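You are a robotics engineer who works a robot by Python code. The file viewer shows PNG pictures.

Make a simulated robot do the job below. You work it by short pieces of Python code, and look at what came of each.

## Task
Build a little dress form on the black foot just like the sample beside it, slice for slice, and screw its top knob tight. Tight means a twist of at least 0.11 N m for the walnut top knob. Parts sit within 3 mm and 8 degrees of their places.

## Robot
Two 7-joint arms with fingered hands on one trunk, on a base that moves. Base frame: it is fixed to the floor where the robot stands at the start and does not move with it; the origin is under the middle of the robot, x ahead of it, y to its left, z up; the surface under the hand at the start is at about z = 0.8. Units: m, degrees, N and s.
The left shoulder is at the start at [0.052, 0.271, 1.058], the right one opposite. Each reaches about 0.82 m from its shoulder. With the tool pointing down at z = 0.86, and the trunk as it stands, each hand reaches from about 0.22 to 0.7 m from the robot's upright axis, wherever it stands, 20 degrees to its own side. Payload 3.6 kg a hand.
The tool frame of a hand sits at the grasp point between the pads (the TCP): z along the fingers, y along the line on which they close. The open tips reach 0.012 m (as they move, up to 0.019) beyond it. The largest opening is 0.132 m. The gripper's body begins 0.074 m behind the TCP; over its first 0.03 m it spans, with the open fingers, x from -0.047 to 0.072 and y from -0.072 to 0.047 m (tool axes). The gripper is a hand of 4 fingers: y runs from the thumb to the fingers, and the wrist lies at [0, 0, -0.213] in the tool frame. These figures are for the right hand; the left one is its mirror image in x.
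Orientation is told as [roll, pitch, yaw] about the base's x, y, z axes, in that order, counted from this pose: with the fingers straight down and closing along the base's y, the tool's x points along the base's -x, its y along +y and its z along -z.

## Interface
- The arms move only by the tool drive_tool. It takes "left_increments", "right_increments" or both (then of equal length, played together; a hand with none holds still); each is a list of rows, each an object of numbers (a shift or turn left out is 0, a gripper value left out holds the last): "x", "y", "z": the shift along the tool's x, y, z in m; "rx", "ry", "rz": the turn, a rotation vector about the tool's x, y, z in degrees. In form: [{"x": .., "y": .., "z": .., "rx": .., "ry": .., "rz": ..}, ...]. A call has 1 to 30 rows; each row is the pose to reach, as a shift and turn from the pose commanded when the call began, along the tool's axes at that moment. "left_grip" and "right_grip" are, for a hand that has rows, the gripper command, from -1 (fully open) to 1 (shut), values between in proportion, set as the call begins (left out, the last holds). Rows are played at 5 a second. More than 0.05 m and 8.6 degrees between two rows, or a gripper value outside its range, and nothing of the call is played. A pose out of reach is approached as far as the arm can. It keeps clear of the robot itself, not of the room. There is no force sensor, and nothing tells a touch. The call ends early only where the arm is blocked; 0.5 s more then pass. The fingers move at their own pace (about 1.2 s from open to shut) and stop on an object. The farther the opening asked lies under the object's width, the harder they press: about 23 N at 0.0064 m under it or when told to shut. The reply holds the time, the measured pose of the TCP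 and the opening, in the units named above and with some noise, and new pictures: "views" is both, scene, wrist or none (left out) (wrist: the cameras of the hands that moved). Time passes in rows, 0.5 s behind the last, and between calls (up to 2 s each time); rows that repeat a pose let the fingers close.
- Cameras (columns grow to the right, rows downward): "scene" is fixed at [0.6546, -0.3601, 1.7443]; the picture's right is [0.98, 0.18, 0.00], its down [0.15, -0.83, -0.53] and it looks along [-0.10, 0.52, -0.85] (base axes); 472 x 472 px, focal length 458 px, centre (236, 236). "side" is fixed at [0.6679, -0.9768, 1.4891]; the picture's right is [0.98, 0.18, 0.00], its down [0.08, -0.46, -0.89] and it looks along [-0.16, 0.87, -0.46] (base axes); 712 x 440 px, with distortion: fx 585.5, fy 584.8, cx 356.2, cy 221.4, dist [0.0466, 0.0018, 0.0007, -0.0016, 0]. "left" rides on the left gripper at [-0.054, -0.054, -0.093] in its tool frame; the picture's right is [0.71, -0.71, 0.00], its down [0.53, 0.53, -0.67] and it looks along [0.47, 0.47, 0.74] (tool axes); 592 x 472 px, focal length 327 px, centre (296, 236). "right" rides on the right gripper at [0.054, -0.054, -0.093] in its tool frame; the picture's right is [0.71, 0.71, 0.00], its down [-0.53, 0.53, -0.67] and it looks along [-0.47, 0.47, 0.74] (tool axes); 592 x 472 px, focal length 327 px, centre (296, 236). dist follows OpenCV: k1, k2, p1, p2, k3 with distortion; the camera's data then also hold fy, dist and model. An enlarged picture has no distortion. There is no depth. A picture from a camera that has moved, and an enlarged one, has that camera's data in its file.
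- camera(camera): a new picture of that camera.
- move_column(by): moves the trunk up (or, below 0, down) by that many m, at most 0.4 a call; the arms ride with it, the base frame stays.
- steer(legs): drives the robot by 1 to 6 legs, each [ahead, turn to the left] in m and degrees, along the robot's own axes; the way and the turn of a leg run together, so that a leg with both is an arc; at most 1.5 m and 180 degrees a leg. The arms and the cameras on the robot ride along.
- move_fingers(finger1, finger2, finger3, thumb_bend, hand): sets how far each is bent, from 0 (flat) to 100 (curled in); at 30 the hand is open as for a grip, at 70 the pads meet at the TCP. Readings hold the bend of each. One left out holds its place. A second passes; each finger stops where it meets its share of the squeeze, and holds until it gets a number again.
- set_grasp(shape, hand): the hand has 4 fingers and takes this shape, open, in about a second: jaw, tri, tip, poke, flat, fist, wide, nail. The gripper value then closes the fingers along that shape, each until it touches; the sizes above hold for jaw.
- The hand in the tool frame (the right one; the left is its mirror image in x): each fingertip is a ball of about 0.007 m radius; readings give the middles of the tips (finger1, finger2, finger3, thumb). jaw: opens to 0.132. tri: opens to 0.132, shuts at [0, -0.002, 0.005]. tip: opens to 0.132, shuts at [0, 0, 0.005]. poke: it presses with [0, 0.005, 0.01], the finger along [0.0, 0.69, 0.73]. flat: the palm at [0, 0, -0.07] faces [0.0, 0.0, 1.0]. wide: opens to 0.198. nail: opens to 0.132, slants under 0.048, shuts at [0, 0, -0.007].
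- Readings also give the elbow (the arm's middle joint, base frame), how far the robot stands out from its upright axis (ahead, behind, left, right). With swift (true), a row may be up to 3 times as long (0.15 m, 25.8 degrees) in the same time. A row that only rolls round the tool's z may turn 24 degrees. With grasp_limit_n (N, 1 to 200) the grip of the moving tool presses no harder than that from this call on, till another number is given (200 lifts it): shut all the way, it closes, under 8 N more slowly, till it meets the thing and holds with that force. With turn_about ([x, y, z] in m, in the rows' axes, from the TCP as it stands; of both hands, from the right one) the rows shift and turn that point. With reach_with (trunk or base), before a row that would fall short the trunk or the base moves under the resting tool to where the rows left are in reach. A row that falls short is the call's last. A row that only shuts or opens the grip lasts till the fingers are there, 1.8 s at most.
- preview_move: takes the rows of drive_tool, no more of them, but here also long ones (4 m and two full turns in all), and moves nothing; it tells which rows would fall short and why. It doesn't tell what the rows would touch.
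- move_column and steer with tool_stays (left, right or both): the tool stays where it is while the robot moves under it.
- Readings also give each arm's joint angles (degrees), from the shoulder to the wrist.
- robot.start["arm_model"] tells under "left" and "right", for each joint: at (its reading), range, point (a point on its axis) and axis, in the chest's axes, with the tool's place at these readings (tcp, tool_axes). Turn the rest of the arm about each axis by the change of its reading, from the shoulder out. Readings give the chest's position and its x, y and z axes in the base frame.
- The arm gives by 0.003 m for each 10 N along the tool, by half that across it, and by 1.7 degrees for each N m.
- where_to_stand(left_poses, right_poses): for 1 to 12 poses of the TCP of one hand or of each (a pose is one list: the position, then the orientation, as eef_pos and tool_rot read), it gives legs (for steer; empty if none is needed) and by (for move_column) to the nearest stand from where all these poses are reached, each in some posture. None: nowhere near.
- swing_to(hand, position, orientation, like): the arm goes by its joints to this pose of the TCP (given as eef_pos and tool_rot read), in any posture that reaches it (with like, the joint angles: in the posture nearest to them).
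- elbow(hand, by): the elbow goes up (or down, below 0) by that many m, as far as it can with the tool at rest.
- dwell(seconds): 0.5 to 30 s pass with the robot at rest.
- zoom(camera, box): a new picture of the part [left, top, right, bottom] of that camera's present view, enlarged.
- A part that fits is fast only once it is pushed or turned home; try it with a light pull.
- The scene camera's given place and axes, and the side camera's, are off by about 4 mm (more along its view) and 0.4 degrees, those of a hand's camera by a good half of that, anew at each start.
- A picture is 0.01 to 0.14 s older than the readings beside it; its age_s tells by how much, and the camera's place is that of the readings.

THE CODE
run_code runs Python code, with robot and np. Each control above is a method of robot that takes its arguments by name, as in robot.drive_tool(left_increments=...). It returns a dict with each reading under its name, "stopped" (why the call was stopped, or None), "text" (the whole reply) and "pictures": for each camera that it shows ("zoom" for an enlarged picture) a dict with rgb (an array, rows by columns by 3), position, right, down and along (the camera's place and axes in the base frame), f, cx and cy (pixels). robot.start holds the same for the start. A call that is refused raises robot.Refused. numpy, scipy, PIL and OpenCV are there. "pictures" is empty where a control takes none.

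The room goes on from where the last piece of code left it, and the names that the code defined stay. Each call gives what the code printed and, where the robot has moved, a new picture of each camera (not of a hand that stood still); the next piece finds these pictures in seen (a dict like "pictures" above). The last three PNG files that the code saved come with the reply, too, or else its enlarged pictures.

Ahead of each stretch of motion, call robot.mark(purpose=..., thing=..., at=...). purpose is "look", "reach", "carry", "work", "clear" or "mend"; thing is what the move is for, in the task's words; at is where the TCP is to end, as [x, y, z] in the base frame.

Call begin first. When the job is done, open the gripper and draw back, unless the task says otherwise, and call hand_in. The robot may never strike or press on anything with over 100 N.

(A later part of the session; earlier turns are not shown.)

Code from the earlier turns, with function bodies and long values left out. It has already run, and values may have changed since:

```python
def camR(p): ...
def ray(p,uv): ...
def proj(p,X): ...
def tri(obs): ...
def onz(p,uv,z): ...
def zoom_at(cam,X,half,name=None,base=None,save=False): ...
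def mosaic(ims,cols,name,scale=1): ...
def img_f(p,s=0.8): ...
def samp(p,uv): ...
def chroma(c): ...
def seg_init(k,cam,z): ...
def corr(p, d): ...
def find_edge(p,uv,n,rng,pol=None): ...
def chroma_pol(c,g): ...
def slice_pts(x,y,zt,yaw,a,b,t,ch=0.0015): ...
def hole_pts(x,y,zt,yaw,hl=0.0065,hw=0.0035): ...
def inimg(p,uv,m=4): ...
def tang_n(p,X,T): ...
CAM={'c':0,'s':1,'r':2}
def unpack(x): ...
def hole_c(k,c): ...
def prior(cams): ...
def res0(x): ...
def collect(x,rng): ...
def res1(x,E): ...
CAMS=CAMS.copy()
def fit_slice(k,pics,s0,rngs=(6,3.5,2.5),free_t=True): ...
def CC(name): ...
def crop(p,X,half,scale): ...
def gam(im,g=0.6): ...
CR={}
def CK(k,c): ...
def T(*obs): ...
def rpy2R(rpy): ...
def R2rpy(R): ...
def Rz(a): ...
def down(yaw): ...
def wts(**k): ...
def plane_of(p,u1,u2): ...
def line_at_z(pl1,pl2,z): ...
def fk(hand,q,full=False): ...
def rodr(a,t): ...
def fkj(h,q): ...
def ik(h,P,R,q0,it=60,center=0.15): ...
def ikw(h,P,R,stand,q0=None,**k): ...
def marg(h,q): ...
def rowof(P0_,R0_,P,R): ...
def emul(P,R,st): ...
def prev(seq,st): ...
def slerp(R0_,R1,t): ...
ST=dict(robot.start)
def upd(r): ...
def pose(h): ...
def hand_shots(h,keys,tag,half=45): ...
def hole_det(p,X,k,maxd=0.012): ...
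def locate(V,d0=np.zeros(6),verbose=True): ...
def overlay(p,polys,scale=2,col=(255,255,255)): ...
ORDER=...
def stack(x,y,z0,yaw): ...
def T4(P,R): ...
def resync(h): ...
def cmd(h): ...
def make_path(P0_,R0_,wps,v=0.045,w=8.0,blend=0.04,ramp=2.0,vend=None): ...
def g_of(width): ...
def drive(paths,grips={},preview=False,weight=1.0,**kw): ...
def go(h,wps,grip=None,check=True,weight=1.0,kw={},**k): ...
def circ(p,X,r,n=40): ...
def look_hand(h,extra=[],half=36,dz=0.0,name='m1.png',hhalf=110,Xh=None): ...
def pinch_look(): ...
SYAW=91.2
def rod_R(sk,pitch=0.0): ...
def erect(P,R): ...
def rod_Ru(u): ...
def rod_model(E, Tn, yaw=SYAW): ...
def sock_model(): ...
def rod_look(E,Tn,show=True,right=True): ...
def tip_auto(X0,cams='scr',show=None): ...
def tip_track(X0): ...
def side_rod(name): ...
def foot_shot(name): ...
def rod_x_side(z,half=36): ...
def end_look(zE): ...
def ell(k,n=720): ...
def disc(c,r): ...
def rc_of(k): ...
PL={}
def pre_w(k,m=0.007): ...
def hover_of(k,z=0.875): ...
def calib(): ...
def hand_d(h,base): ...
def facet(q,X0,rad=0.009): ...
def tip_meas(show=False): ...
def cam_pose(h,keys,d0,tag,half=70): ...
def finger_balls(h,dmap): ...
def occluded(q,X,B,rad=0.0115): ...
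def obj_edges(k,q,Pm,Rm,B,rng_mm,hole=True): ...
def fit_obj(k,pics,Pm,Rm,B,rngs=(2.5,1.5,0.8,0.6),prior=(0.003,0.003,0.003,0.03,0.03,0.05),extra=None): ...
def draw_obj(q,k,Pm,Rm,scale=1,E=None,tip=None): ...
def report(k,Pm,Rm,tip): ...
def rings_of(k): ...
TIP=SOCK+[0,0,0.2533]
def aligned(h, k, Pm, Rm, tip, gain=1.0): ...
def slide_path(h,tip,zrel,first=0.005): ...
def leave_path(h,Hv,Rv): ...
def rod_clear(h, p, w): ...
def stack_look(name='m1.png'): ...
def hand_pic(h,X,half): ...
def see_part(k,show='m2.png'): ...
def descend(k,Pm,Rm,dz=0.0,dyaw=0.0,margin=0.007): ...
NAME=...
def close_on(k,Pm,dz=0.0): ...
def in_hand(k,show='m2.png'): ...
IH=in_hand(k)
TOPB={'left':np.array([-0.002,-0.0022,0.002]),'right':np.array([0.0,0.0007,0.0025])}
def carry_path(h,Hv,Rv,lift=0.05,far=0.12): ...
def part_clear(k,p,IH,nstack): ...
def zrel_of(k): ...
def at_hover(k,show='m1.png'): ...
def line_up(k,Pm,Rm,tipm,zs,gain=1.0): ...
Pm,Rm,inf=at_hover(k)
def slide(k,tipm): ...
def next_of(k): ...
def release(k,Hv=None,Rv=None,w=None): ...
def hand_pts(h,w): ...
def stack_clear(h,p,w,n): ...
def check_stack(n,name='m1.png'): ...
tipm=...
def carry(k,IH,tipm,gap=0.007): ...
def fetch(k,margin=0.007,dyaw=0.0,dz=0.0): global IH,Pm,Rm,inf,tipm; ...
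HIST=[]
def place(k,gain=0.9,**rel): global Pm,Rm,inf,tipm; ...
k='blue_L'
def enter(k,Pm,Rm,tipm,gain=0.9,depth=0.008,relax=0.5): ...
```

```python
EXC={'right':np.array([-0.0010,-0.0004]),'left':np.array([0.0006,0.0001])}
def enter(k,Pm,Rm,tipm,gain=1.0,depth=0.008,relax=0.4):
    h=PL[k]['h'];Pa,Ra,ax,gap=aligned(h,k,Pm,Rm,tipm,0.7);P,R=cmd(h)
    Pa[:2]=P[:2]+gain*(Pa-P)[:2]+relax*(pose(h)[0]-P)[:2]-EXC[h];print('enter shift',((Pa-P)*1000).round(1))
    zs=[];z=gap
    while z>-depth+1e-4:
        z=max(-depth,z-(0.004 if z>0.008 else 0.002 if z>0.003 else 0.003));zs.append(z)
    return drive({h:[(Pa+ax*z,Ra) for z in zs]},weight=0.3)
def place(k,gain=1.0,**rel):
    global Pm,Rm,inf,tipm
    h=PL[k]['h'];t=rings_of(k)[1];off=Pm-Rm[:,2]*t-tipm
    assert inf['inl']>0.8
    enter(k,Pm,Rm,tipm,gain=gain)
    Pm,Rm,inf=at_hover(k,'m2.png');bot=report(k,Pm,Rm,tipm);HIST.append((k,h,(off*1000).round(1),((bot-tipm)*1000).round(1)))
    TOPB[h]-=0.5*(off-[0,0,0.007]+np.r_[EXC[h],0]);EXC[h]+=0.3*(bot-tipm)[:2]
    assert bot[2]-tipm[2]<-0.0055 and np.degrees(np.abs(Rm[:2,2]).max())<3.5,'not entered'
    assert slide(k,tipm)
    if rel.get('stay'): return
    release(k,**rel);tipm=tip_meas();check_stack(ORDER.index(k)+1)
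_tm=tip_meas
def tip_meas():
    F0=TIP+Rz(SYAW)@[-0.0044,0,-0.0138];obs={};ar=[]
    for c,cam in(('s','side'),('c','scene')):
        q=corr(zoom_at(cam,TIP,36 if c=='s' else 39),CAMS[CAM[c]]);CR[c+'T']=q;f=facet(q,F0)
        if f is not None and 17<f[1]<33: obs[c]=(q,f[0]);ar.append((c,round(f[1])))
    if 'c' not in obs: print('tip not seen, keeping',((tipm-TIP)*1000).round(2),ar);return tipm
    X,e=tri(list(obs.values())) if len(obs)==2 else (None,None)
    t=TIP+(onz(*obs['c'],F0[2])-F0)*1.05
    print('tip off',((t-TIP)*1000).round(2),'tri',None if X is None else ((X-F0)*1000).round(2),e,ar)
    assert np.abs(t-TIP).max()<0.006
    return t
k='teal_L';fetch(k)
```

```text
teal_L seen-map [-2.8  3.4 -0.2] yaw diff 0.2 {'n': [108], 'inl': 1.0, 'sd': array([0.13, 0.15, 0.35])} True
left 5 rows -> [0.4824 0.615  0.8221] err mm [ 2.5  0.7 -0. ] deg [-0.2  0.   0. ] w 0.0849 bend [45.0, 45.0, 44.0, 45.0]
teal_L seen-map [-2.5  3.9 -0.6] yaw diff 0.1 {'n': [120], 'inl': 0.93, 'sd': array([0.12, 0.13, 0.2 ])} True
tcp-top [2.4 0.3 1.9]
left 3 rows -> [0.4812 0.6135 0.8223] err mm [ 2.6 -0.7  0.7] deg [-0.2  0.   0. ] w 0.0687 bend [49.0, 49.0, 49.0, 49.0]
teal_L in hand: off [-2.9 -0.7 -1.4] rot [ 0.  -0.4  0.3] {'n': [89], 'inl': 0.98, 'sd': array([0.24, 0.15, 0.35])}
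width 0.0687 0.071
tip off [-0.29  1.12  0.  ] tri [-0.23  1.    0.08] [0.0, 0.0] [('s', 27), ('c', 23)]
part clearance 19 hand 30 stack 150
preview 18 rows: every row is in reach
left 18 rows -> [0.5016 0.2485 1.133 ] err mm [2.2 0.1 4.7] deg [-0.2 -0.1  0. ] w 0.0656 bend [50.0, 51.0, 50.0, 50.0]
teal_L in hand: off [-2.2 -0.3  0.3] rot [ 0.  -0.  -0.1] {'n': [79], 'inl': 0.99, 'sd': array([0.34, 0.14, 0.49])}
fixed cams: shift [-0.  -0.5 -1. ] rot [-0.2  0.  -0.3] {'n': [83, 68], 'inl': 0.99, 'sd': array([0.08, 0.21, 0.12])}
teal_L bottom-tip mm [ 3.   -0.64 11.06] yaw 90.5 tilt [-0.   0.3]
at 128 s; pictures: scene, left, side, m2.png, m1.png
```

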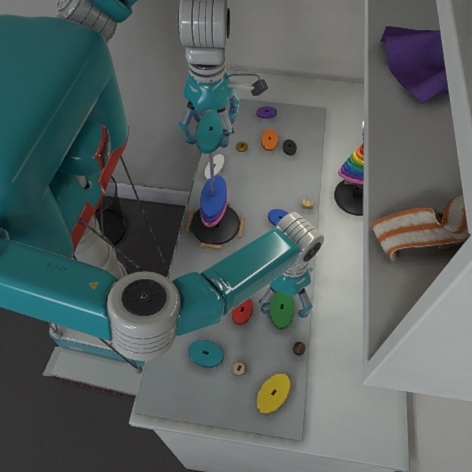

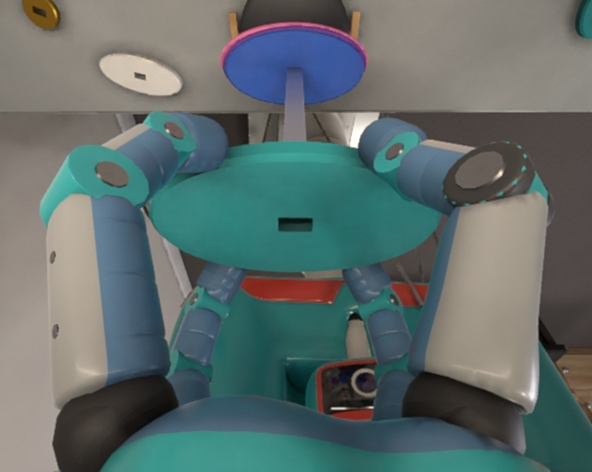

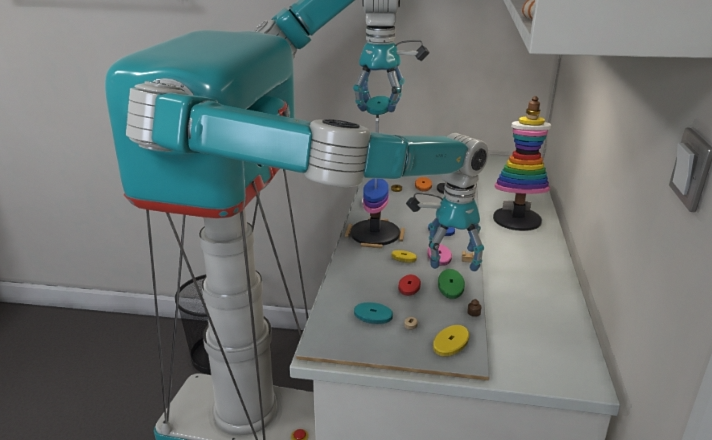

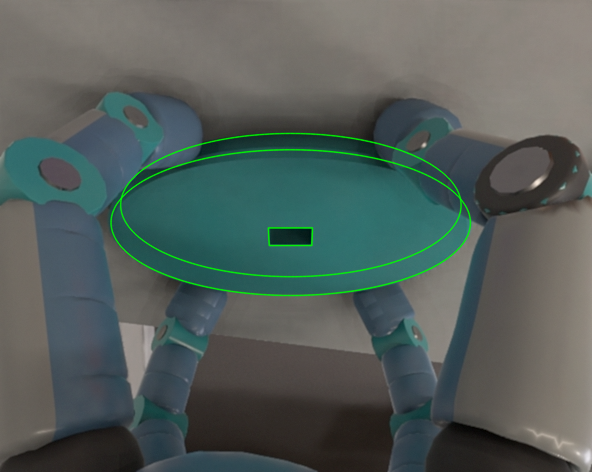

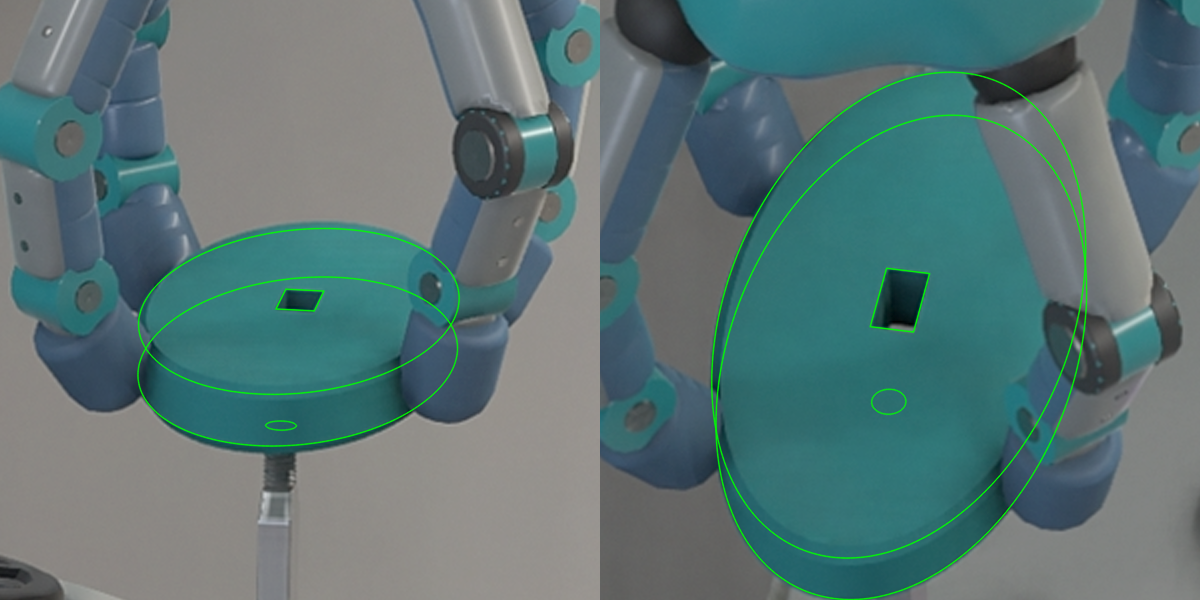

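```python
place(k)
```

```text
enter shift [ -3.4   0.5 -11.1]
left 7 rows -> [0.4998 0.2514 1.1118] err mm [ 2.   2.3 -0.5] deg [-0.2  0.1  0.2] w 0.0657 bend [50.0, 51.0, 50.0, 50.0]
teal_L in hand: off [-2.2  0.1  0.3] rot [-0.2  0.   0.2] {'n': [78], 'inl': 0.99, 'sd': array([0.34, 0.18, 0.49])}
fixed cams: shift [-0.5 -3.8 -1.1] rot [-0.  -0.  -0.8] {'n': [86, 66], 'inl': 1.0, 'sd': array([0.08, 0.21, 0.13])}
teal_L bottom-tip mm [  0.69  -0.61 -10.32] yaw 90.9 tilt [-0.   0.3]
left 8 rows -> [0.4997 0.249  1.0484] err mm [1.3 0.6 0.4] deg [-0.2  0.1  0.2] w 0.0657 bend [50.0, 51.0, 50.0, 50.0]
teal_L in hand: off [-2.1  0.1  0.2] rot [ 0.3  0.2 -0.4] {'n': [72], 'inl': 0.9, 'sd': array([0.34, 0.18, 0.48])}
slide ok True 0.4 -0.2
rod clearance 25 stack 136
preview 16 rows: every row is in reach
left 16 rows -> [0.5928 0.5529 0.8816] err mm [-0.8  3.7 -3.4] deg [-0.1 -0.  -0. ] w 0.0874 bend [44.0, 44.0, 44.0, 44.0]
tip off [-0.31  0.39  0.  ] tri [-0.34  0.51 -0.15] [0.0, 0.0] [('s', 25), ('c', 22)]
top of stack teal_L off [ 0.5 -1.5  0.2] yaw -2.6 tilt [ 0.2 -0.4] inl 0.94
at 136 s; pictures: scene, left, side, m2.png, m1.png
```

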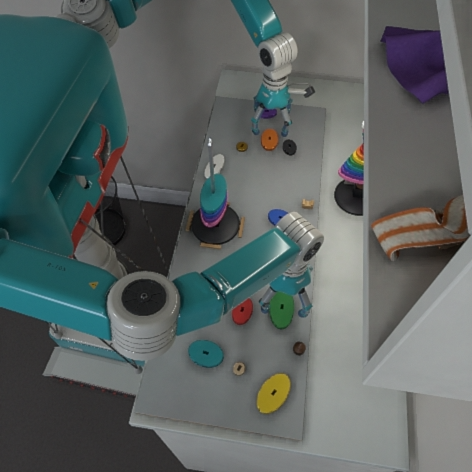

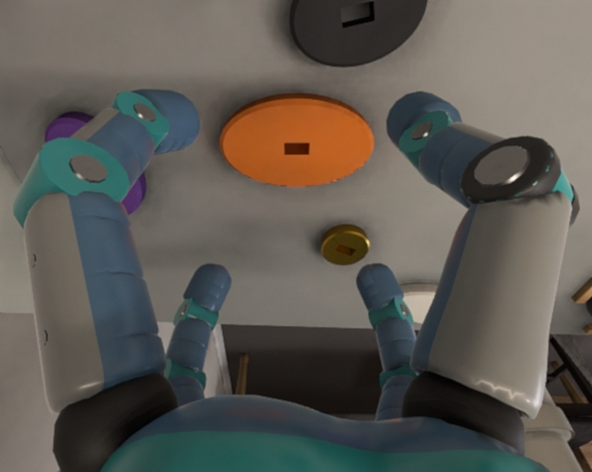

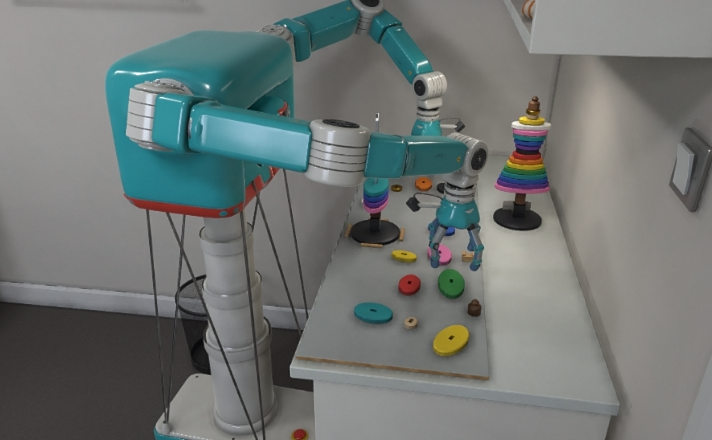

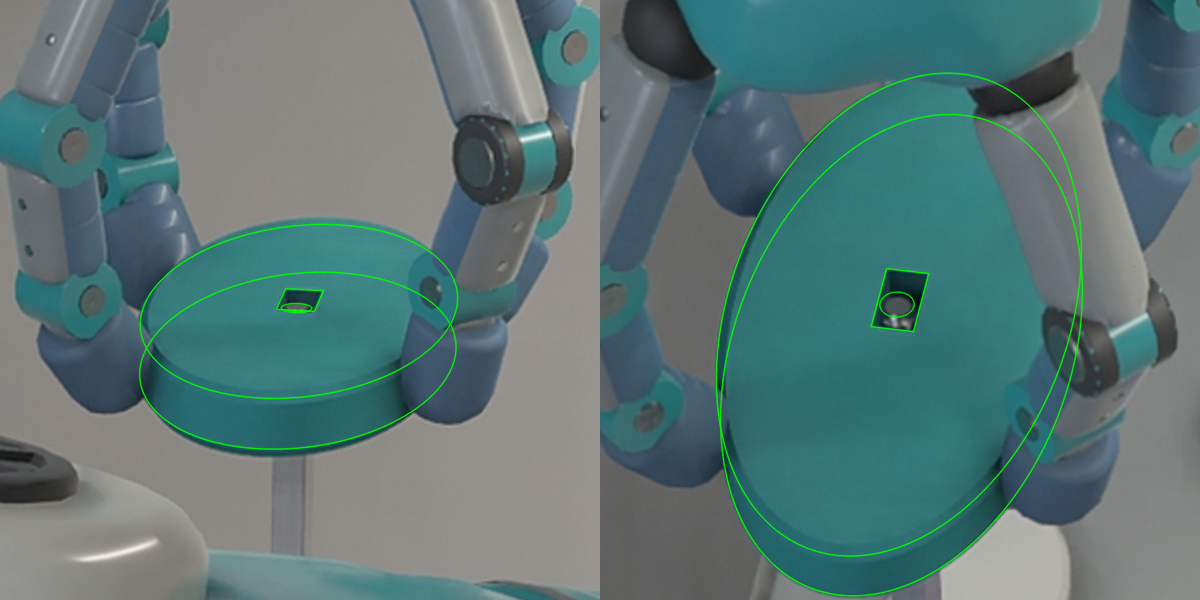

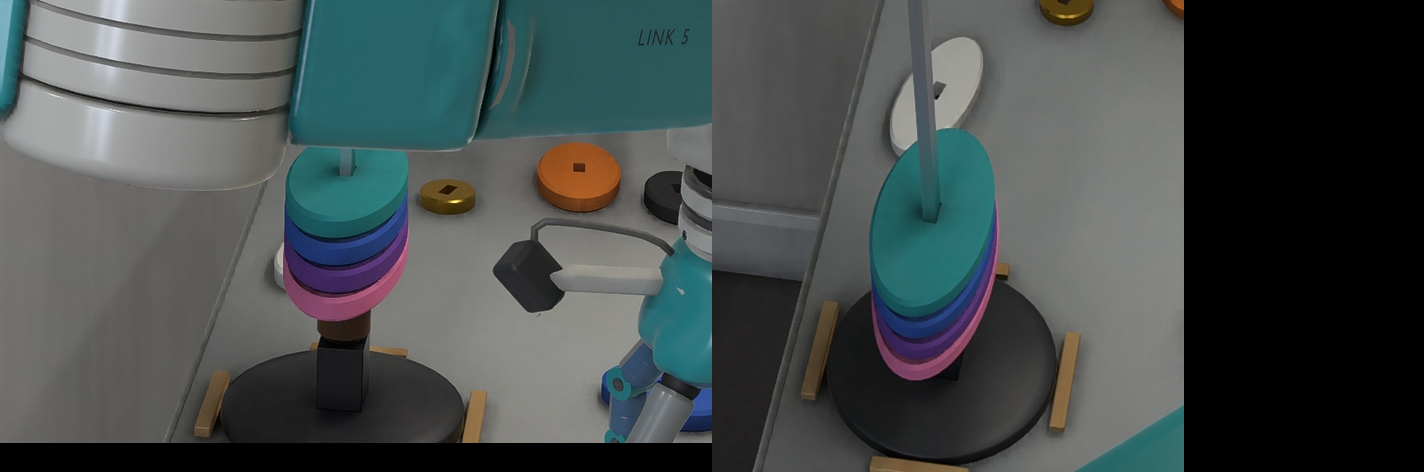

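```python
def descend(k,Pm,Rm,dz=0.0,dyaw=0.0,margin=0.007):
    h=PL[k]['h'];P,R=cmd(h);Pr,_=pose(h);t=rings_of(k)[1]
    tcp=Pm+[0,0,-t+0.0133+dz];G=tcp+0.3*(P-Pr);Rg=down(PL[k]['yaw']+dyaw)
    robot.mark(purpose='reach',thing=NAME[k],at=list(map(float,G)))
    return go(h,[(G+[0,0,0.025],Rg),(G,Rg)],grip=g_of(pre_w(k,margin)),v=0.022,blend=0.01,check=False,kw=dict(grasp_limit_n=10))
k='green';fetch(k)
```

```text
green seen-map [ 0.2  0.8 -1.4] yaw diff -0.1 {'n': [112], 'inl': 1.0, 'sd': array([0.13, 0.11, 0.29])} True
right 5 rows -> [0.6887 0.054  0.8222] err mm [ 1.6 -1.2  1.1] deg [ 0.2 -0.2  0.3] w 0.0806 bend [45.0, 46.0, 46.0, 45.0]
green seen-map [ 0.4 -0.6 -0.5] yaw diff -0.3 {'n': [116], 'inl': 0.95, 'sd': array([0.11, 0.1 , 0.18])} True
tcp-top [1.2 0.1 1.5]
right 3 rows -> [0.6868 0.0539 0.8214] err mm [ 0.2 -1.1  0.2] deg [ 0.2 -0.   0.3] w 0.0618 bend [51.0, 51.0, 51.0, 52.0]
green in hand: off [-0.1  0.5  0.1] rot [-0.3  0.3  0.9] {'n': [79], 'inl': 0.97, 'sd': array([0.32, 0.18, 0.47])}
width 0.0618 0.0674
tip not seen, keeping [-0.31  0.39  0.  ] [('s', 23)]
part clearance 22 hand 17 stack 106
preview 16 rows: every row is in reach
right 16 rows -> [0.4976 0.2458 1.129 ] err mm [ 0.2 -2.3 -0.1] deg [ 0.1 -0.1  0.3] w 0.0617 bend [51.0, 51.0, 51.0, 52.0]
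green in hand: off [ 0.4  0.6 -0. ] rot [0.7 0.9 1.4] {'n': [80], 'inl': 0.95, 'sd': array([0.35, 0.16, 0.5 ])}
fixed cams: shift [-2.3  1.2  1. ] rot [-1.1 -0.6  0.1] {'n': [83, 64], 'inl': 0.99, 'sd': array([0.09, 0.22, 0.12])}
green bottom-tip mm [-1.76 -1.12  7.85] yaw 91.9 tilt [0.2 0.4]
at 143 s; pictures: scene, right, side, m2.png, m1.png
```

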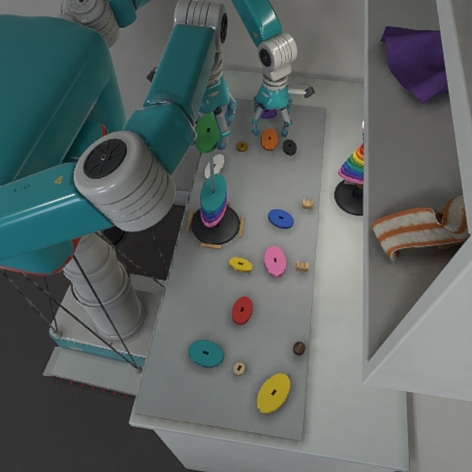

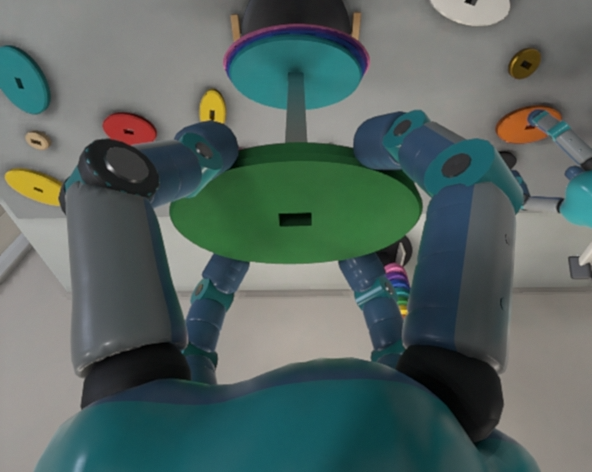

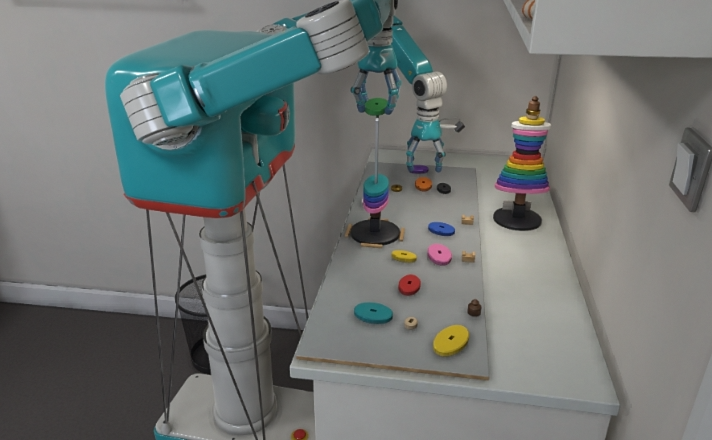

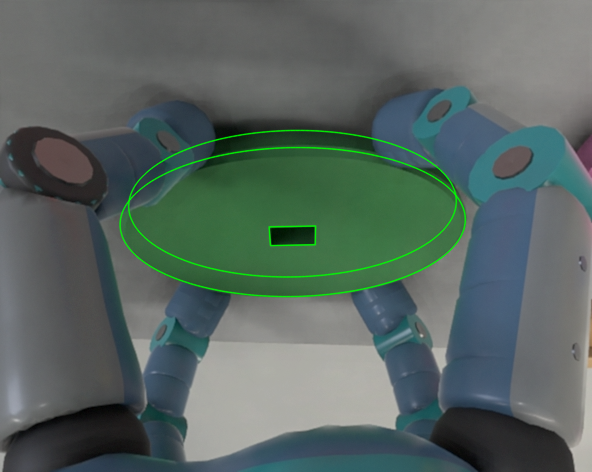

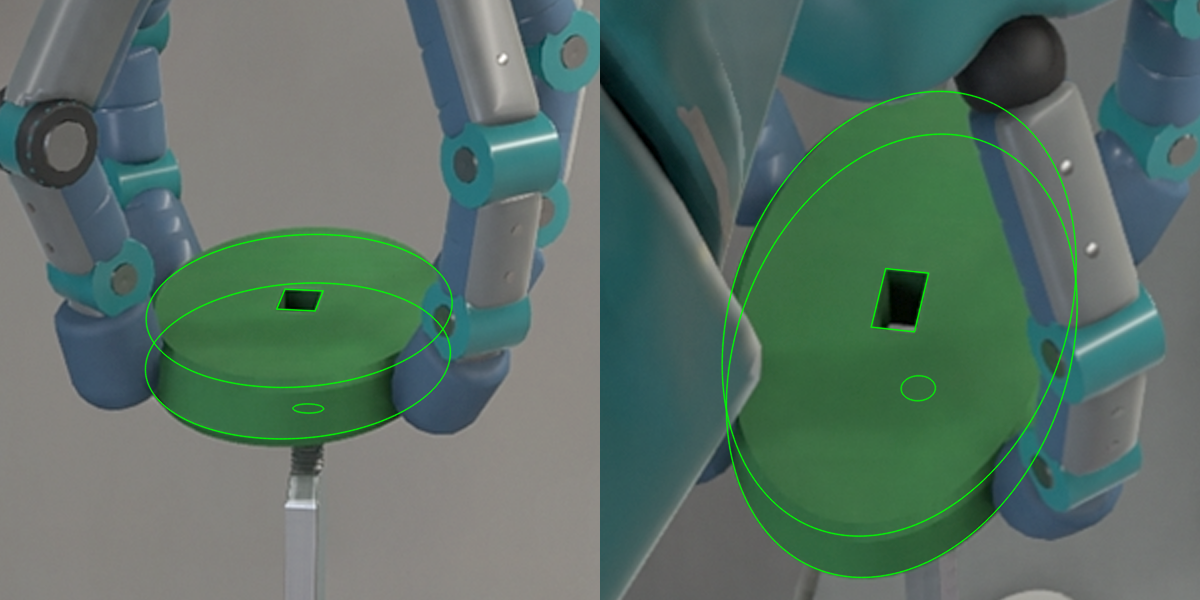

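```python
EXC['right'][:]=[-0.0004,-0.0002]
place(k)
```

```text
enter shift [ 2.2  0.9 -7.8]
right 7 rows -> [0.5001 0.2492 1.1129] err mm [ 0.5  1.5 -0.1] deg [-0.1 -0.2 -0. ] w 0.0617 bend [51.0, 51.0, 51.0, 52.0]
green in hand: off [ 0.5  0.5 -0.1] rot [0.4 0.8 1.3] {'n': [81], 'inl': 0.93, 'sd': array([0.35, 0.16, 0.51])}
fixed cams: shift [-2.4  0.1  1.3] rot [-0.8 -0.9  0.1] {'n': [83, 58], 'inl': 1.0, 'sd': array([0.08, 0.21, 0.12])}
green bottom-tip mm [ 0.92  1.06 -8.03] yaw 91.3 tilt [-0.4  0.3]
right 8 rows -> [0.4992 0.2491 1.0454] err mm [-0.7  1.5 -0.6] deg [-0.1 -0.2 -0. ] w 0.0617 bend [51.0, 51.0, 51.0, 52.0]
green in hand: off [ 1.2  0.6 -0.6] rot [-0.1 -0.3  1.5] {'n': [74], 'inl': 0.89, 'sd': array([0.33, 0.13, 0.51])}
slide ok True -0.6 0.7
rod clearance 19 stack 152
preview 18 rows: every row is in reach
right 18 rows -> [ 0.6928 -0.1264  0.8857] err mm [-1.   1.6  0.7] deg [ 0.  -0.1  0.1] w 0.0828 bend [45.0, 45.0, 45.0, 45.0]
tip off [0.16 2.14 0.  ] tri [0.13 1.95 0.1 ] [0.0, 0.0] [('s', 27), ('c', 23)]
top of stack green off [ 0.1 -1.5  1.3] yaw -0.3 tilt [0.7 0.3] inl 0.89
at 151 s; pictures: scene, right, side, m2.png, m1.png
```

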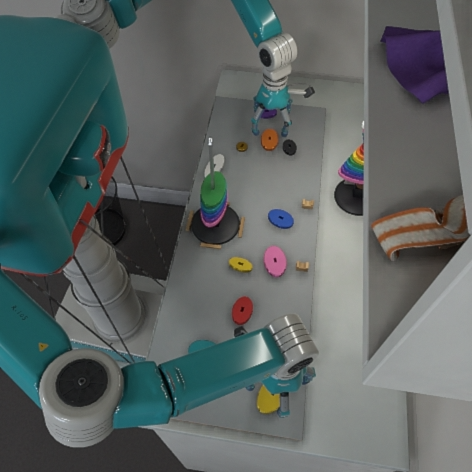

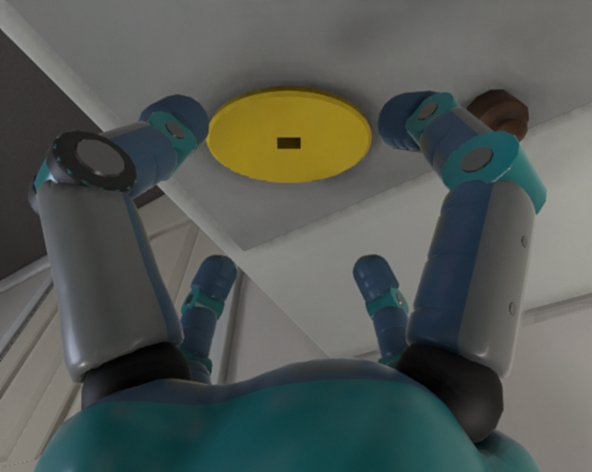

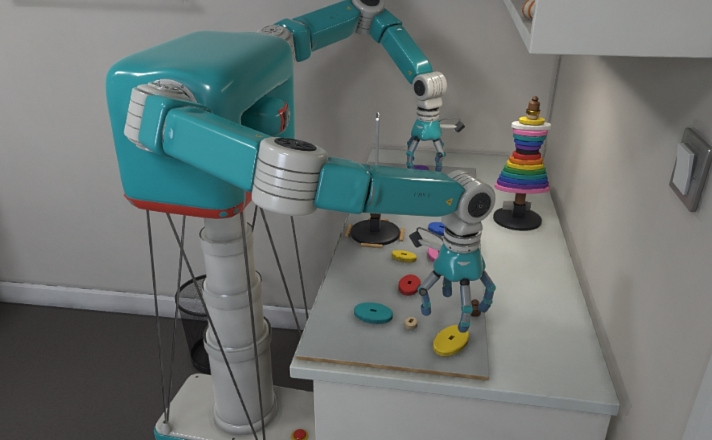

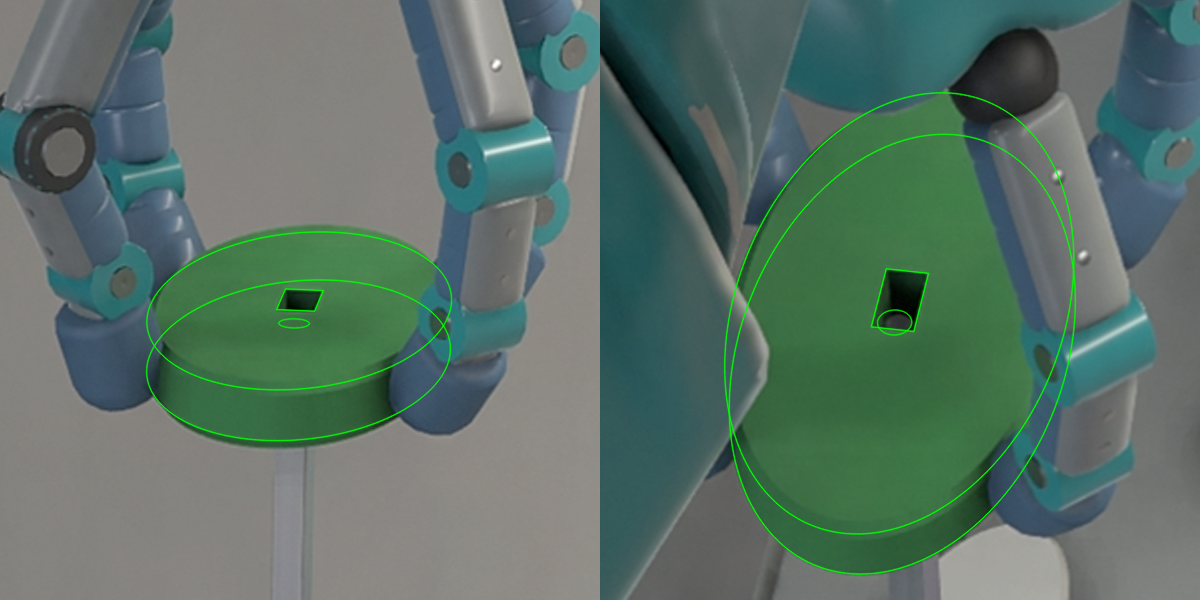

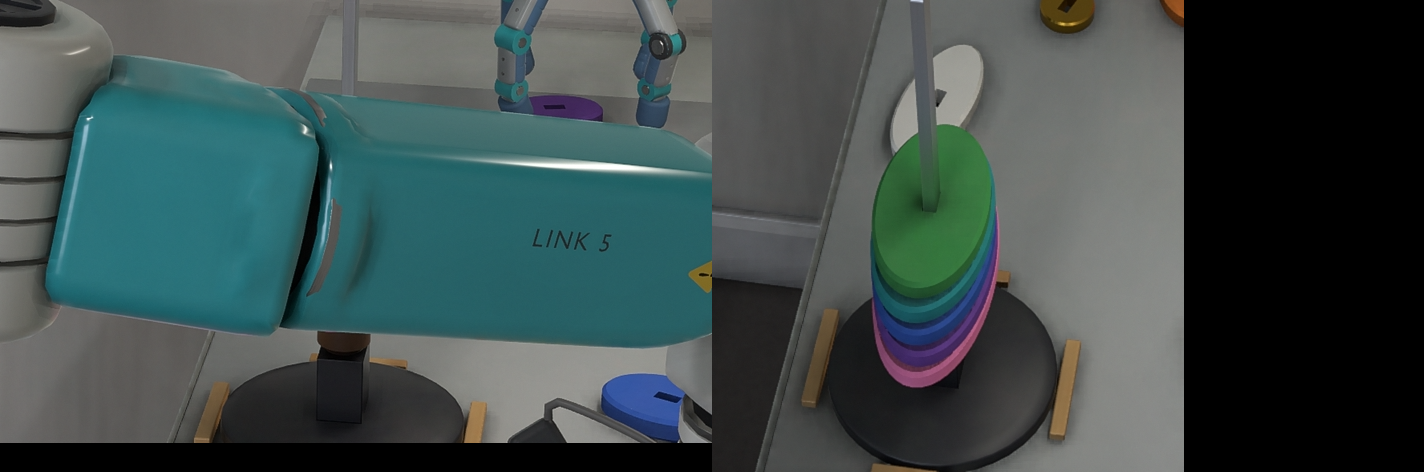

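```python
k='yellow_L';fetch(k)
```

```text
yellow_L seen-map [-1.2 -0.1 -1.6] yaw diff -0.1 {'n': [110], 'inl': 1.0, 'sd': array([0.13, 0.11, 0.29])} True
right 5 rows -> [ 0.6925 -0.1283  0.8216] err mm [0.1 1.  0.8] deg [ 0.1 -0.2  0.1] w 0.0779 bend [47.0, 47.0, 46.0, 46.0]
yellow_L seen-map [-0.4 -0.4 -1.2] yaw diff 0.0 {'n': [126], 'inl': 1.0, 'sd': array([0.1 , 0.09, 0.15])} True
tcp-top [-0.5  1.1  1.6]
right 3 rows -> [ 0.6937 -0.1296  0.8218] err mm [0.8 0.2 1. ] deg [ 0.1 -0.3  0.1] w 0.0595 bend [50.0, 51.0, 50.0, 54.0]
yellow_L in hand: off [ 1.8  1.9 -0.3] rot [-0.2  0.1  4.9] {'n': [98], 'inl': 1.0, 'sd': array([0.16, 0.15, 0.24])}
width 0.0595 0.0644
tip off [0.11 2.17 0.  ] tri [0.09 2.   0.08] [0.0, 0.0] [('s', 27), ('c', 23)]
part clearance 21 hand 18 stack 142
preview 19 rows: every row is in reach
right 19 rows -> [0.4985 0.2473 1.1282] err mm [ 0.5 -1.2 -0.5] deg [ 0.2  0.3 -0.2] w 0.0572 bend [52.0, 52.0, 52.0, 54.0]
yellow_L in hand: off [ 1.7  3.  -0.5] rot [0.3 0.8 4.4] {'n': [86], 'inl': 0.93, 'sd': array([0.29, 0.13, 0.4 ])}
fixed cams: shift [-0.6 -0.2  1. ] rot [-0.9 -0.4 -0.2] {'n': [75, 61], 'inl': 0.96, 'sd': array([0.09, 0.26, 0.14])}
yellow_L bottom-tip mm [ 0.54 -1.05  7.  ] yaw 90.4 tilt [0.5 0.5]
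at 158 s; pictures: scene, right, side, m2.png, m1.png
```

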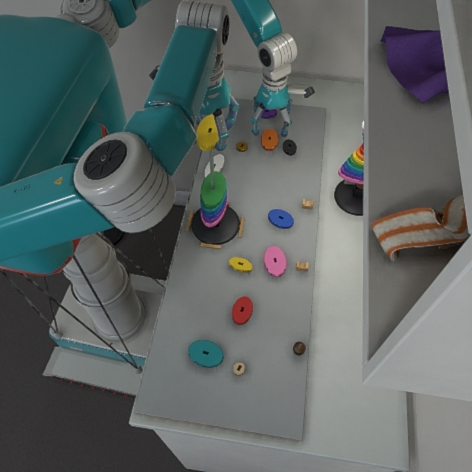

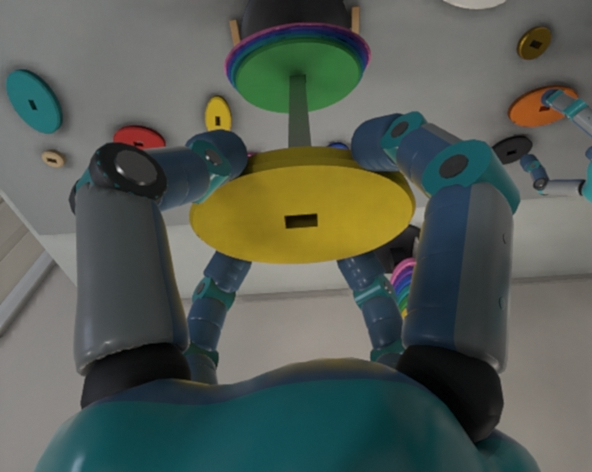

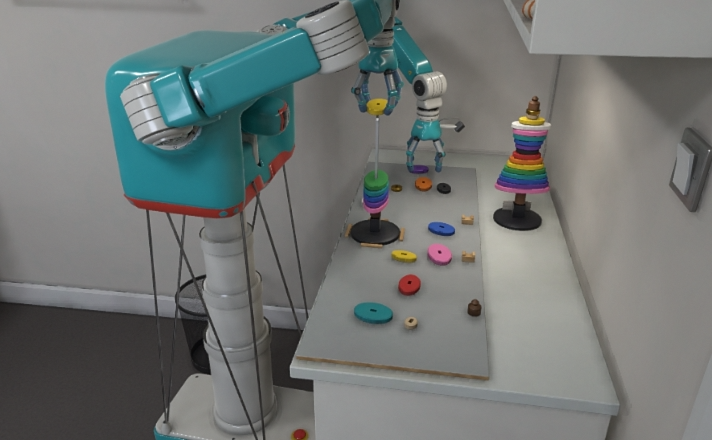

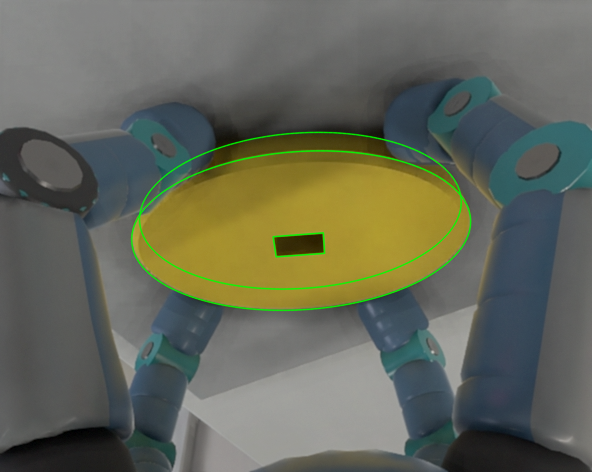

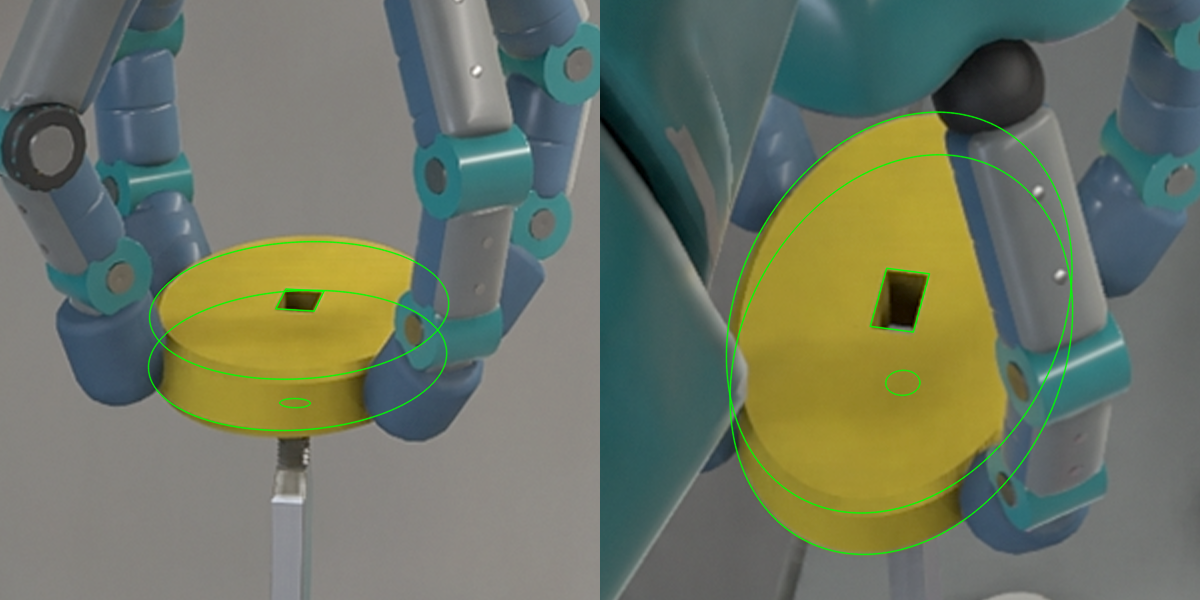

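```python
sv=(Pm.copy(),Rm.copy(),inf);check_stack(5,'m3.png');Pm,Rm,inf=sv
place(k)
```

```text
top of stack green off [-0.2 -0.7  0. ] yaw -0.3 tilt [0.6 0.3] inl 0.94
enter shift [-0.6  0.9 -7. ]
right 6 rows -> [0.4984 0.2467 1.1141] err mm [ 0.2 -1.5  0.9] deg [ 0.2  0.1 -0.1] w 0.0572 bend [52.0, 52.0, 52.0, 54.0]
yellow_L in hand: off [ 1.8  2.8 -0.4] rot [0.3 0.8 4.4] {'n': [87], 'inl': 1.0, 'sd': array([0.26, 0.14, 0.35])}
fixed cams: shift [-0.5  1.2  0.9] rot [-1.  -0.5 -0.1] {'n': [75, 58], 'inl': 1.0, 'sd': array([0.1 , 0.23, 0.13])}
yellow_L bottom-tip mm [ 0.75 -0.45 -7.1 ] yaw 91.0 tilt [0.1 0.6]
right 8 rows -> [0.4966 0.2467 1.0453] err mm [-1.5  0.8 -0.7] deg [ 0.2  0.1 -0.1] w 0.0572 bend [52.0, 52.0, 52.0, 54.0]
yellow_L in hand: off [ 2.1  2.7 -1. ] rot [-0.5  0.1  4. ] {'n': [82], 'inl': 0.95, 'sd': array([0.27, 0.15, 0.38])}
slide ok True -0.7 1.1
rod clearance 21 stack 94
preview 15 rows: every row is in reach
right 15 rows -> [0.6002 0.0345 0.8842] err mm [-3.2  0.4 -0.8] deg [-0.2 -0.   0.4] w 0.0797 bend [46.0, 46.0, 46.0, 46.0]
tip off [0.1  1.79 0.  ] tri [ 0.01  1.94 -0.25] [0.0, 0.0] [('s', 27), ('c', 22)]
top of stack yellow_L off [ 0.5 -0.9 -0.5] yaw -0.3 tilt [-0.4  0.3] inl 0.93
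at 166 s; pictures: scene, right, side, m3.png, m2.png, m1.png
```

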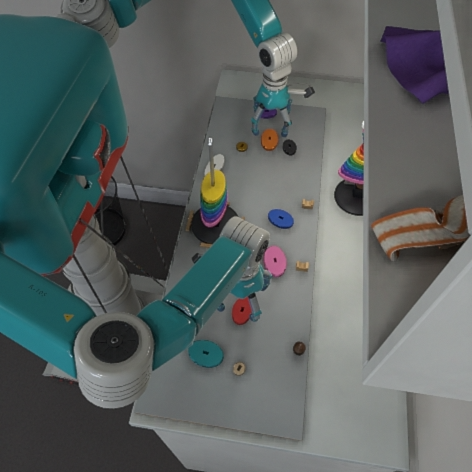

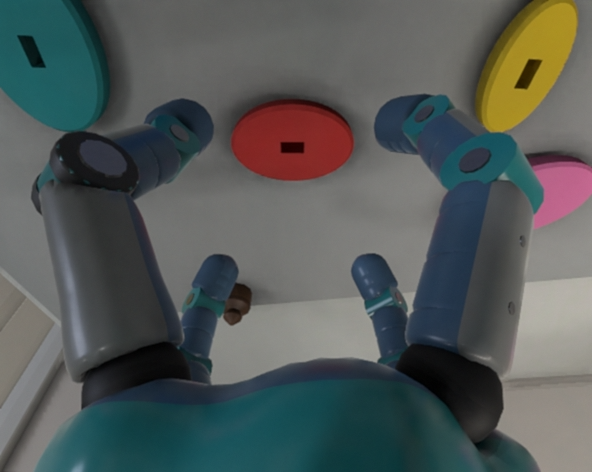

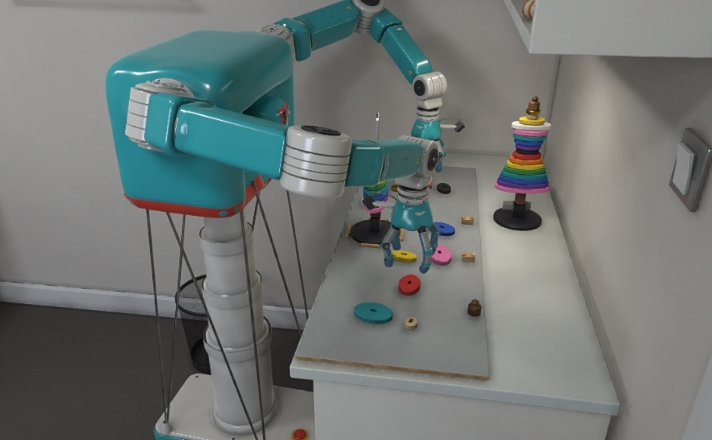

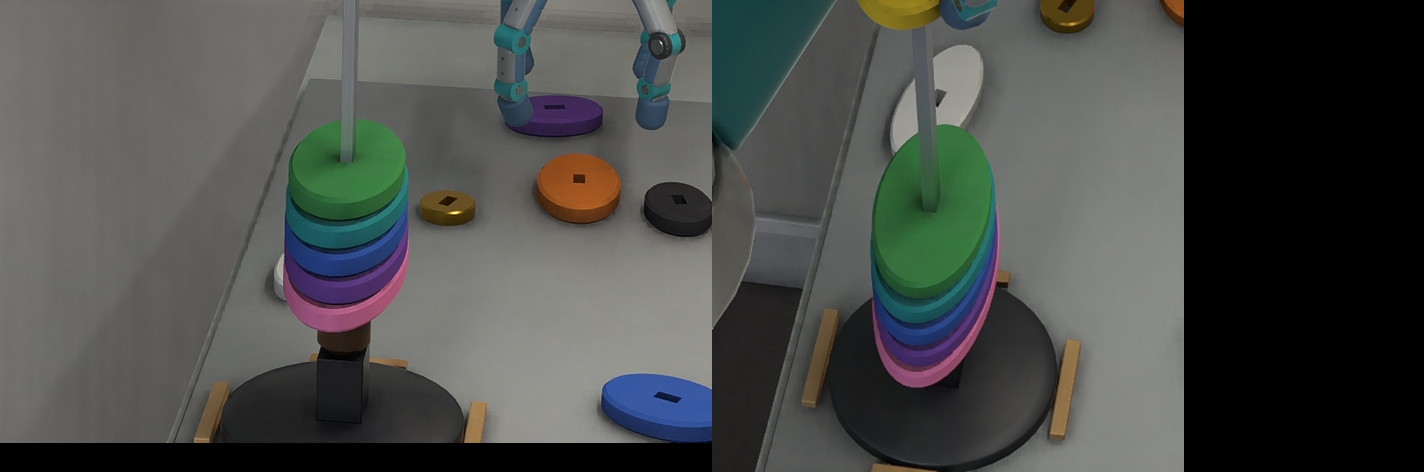

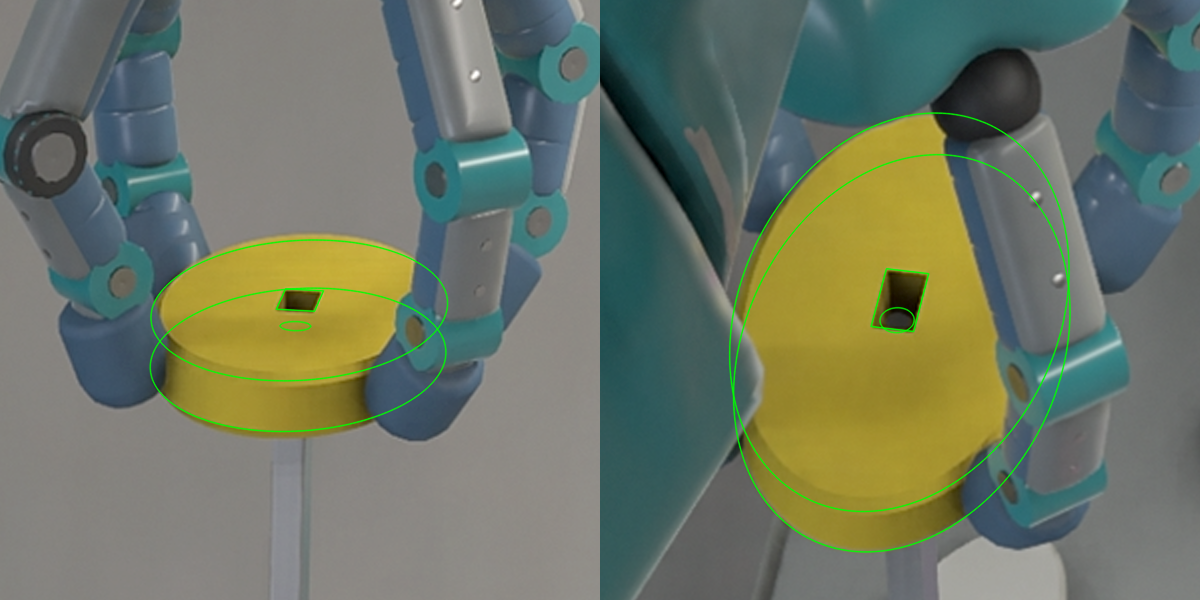

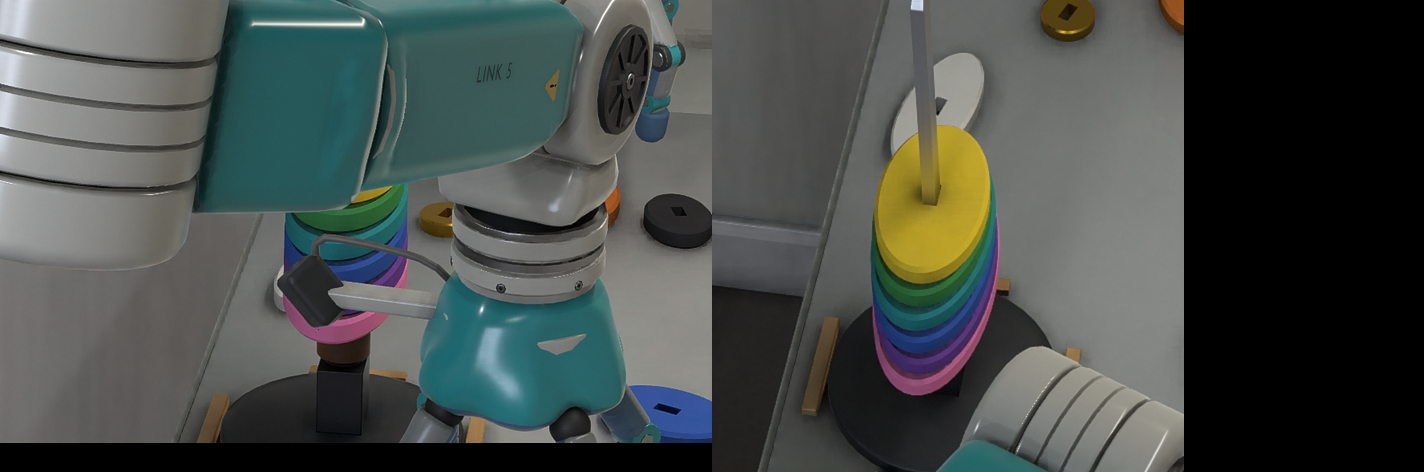

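```python
k='orange';PL[k]['yaw']-=9;PL[k]['py']-=9;PL[k]['rc']=0.0368
def fetch(k,margin=0.007,dyaw=0.0,dz=0.0,wtol=0.010):
    global Pm,Rm,inf,IH,tipm
    h=PL[k]['h'];Pm,Rm,inf=see_part(k)
    assert inf['inl']>0.8 and sum(inf['n'])>30
    tipm=tip_meas()
    descend(k,Pm,Rm,margin=margin,dyaw=dyaw,dz=dz);Pm,Rm,inf=see_part(k);d=pose(h)[0]-Pm;print('tcp-top',(d*1000).round(1))
    assert inf['inl']>0.75 and np.abs(d[:2]).max()<0.005 and abs(d[2]-(0.0133-rings_of(k)[1]+dz))<0.0035
    close_on(k,Pm,dz);IH=in_hand(k);w=ST[h+'_grip_width'];w0=2*PL[k]['rc']-0.0144;print('width',w,round(w0,4))
    assert -wtol<w-w0<0.004 and np.abs(IH[0][:2]).max()<0.005 and IH[2]['inl']>0.75
    tipm=tip_meas();carry(k,IH,tipm)
    Pm,Rm,inf=at_hover(k);report(k,Pm,Rm,tipm)
fetch(k,wtol=0.014)
```

```text
orange seen-map [-2.8  3.6 -0.2] yaw diff 0.3 {'n': [126], 'inl': 0.96, 'sd': array([0.11, 0.08, 0.26])} True
tip off [0.1  1.79 0.  ] tri [ 0.01  1.94 -0.25] [0.0, 0.0] [('s', 27), ('c', 22)]
left 5 rows -> [0.5923 0.5521 0.8253] err mm [2.7 0.2 3.2] deg [-0.1  0.  -0. ] w 0.0726 bend [48.0, 48.0, 48.0, 48.0]
orange seen-map [-2.9  4.4 -0.4] yaw diff 0.2 {'n': [126], 'inl': 0.98, 'sd': array([0.11, 0.09, 0.19])} True
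tcp-top [ 2.7 -0.6  4.8]
left 3 rows -> [0.5898 0.5509 0.825 ] err mm [ 1.9 -1.5  4.8] deg [-0.1  0.   0.1] w 0.0572 bend [54.0, 51.0, 54.0, 52.0]
orange in hand: off [-2.3  1.9 -1.6] rot [ 0.6 -0.3 -3.7] {'n': [102], 'inl': 0.99, 'sd': array([0.17, 0.16, 0.25])}
width 0.0572 0.0592
tip off [0.1  1.79 0.  ] tri [ 0.01  1.94 -0.25] [0.0, 0.0] [('s', 27), ('c', 22)]
part clearance 17 hand 23 stack 114
preview 17 rows: every row is in reach
left 17 rows -> [0.5011 0.2435 1.1274] err mm [ 3.8 -3.9  1.1] deg [-0.  -0.1  0.1] w 0.0545 bend [55.0, 53.0, 55.0, 53.0]
orange in hand: off [-1.7  1.8  0.1] rot [ 0.9 -0.1 -3.7] {'n': [95], 'inl': 0.98, 'sd': array([0.2 , 0.24, 0.28])}
fixed cams: shift [-3.4 -1.4 -3.7] rot [-0.9  0.3  0.5] {'n': [68, 57], 'inl': 0.96, 'sd': array([0.09, 0.23, 0.14])}
orange bottom-tip mm [ 0.95 -5.38  4.43] yaw 91.8 tilt [ 0.2 -0. ]
at 172 s; pictures: scene, left, side, m2.png, m1.png
```

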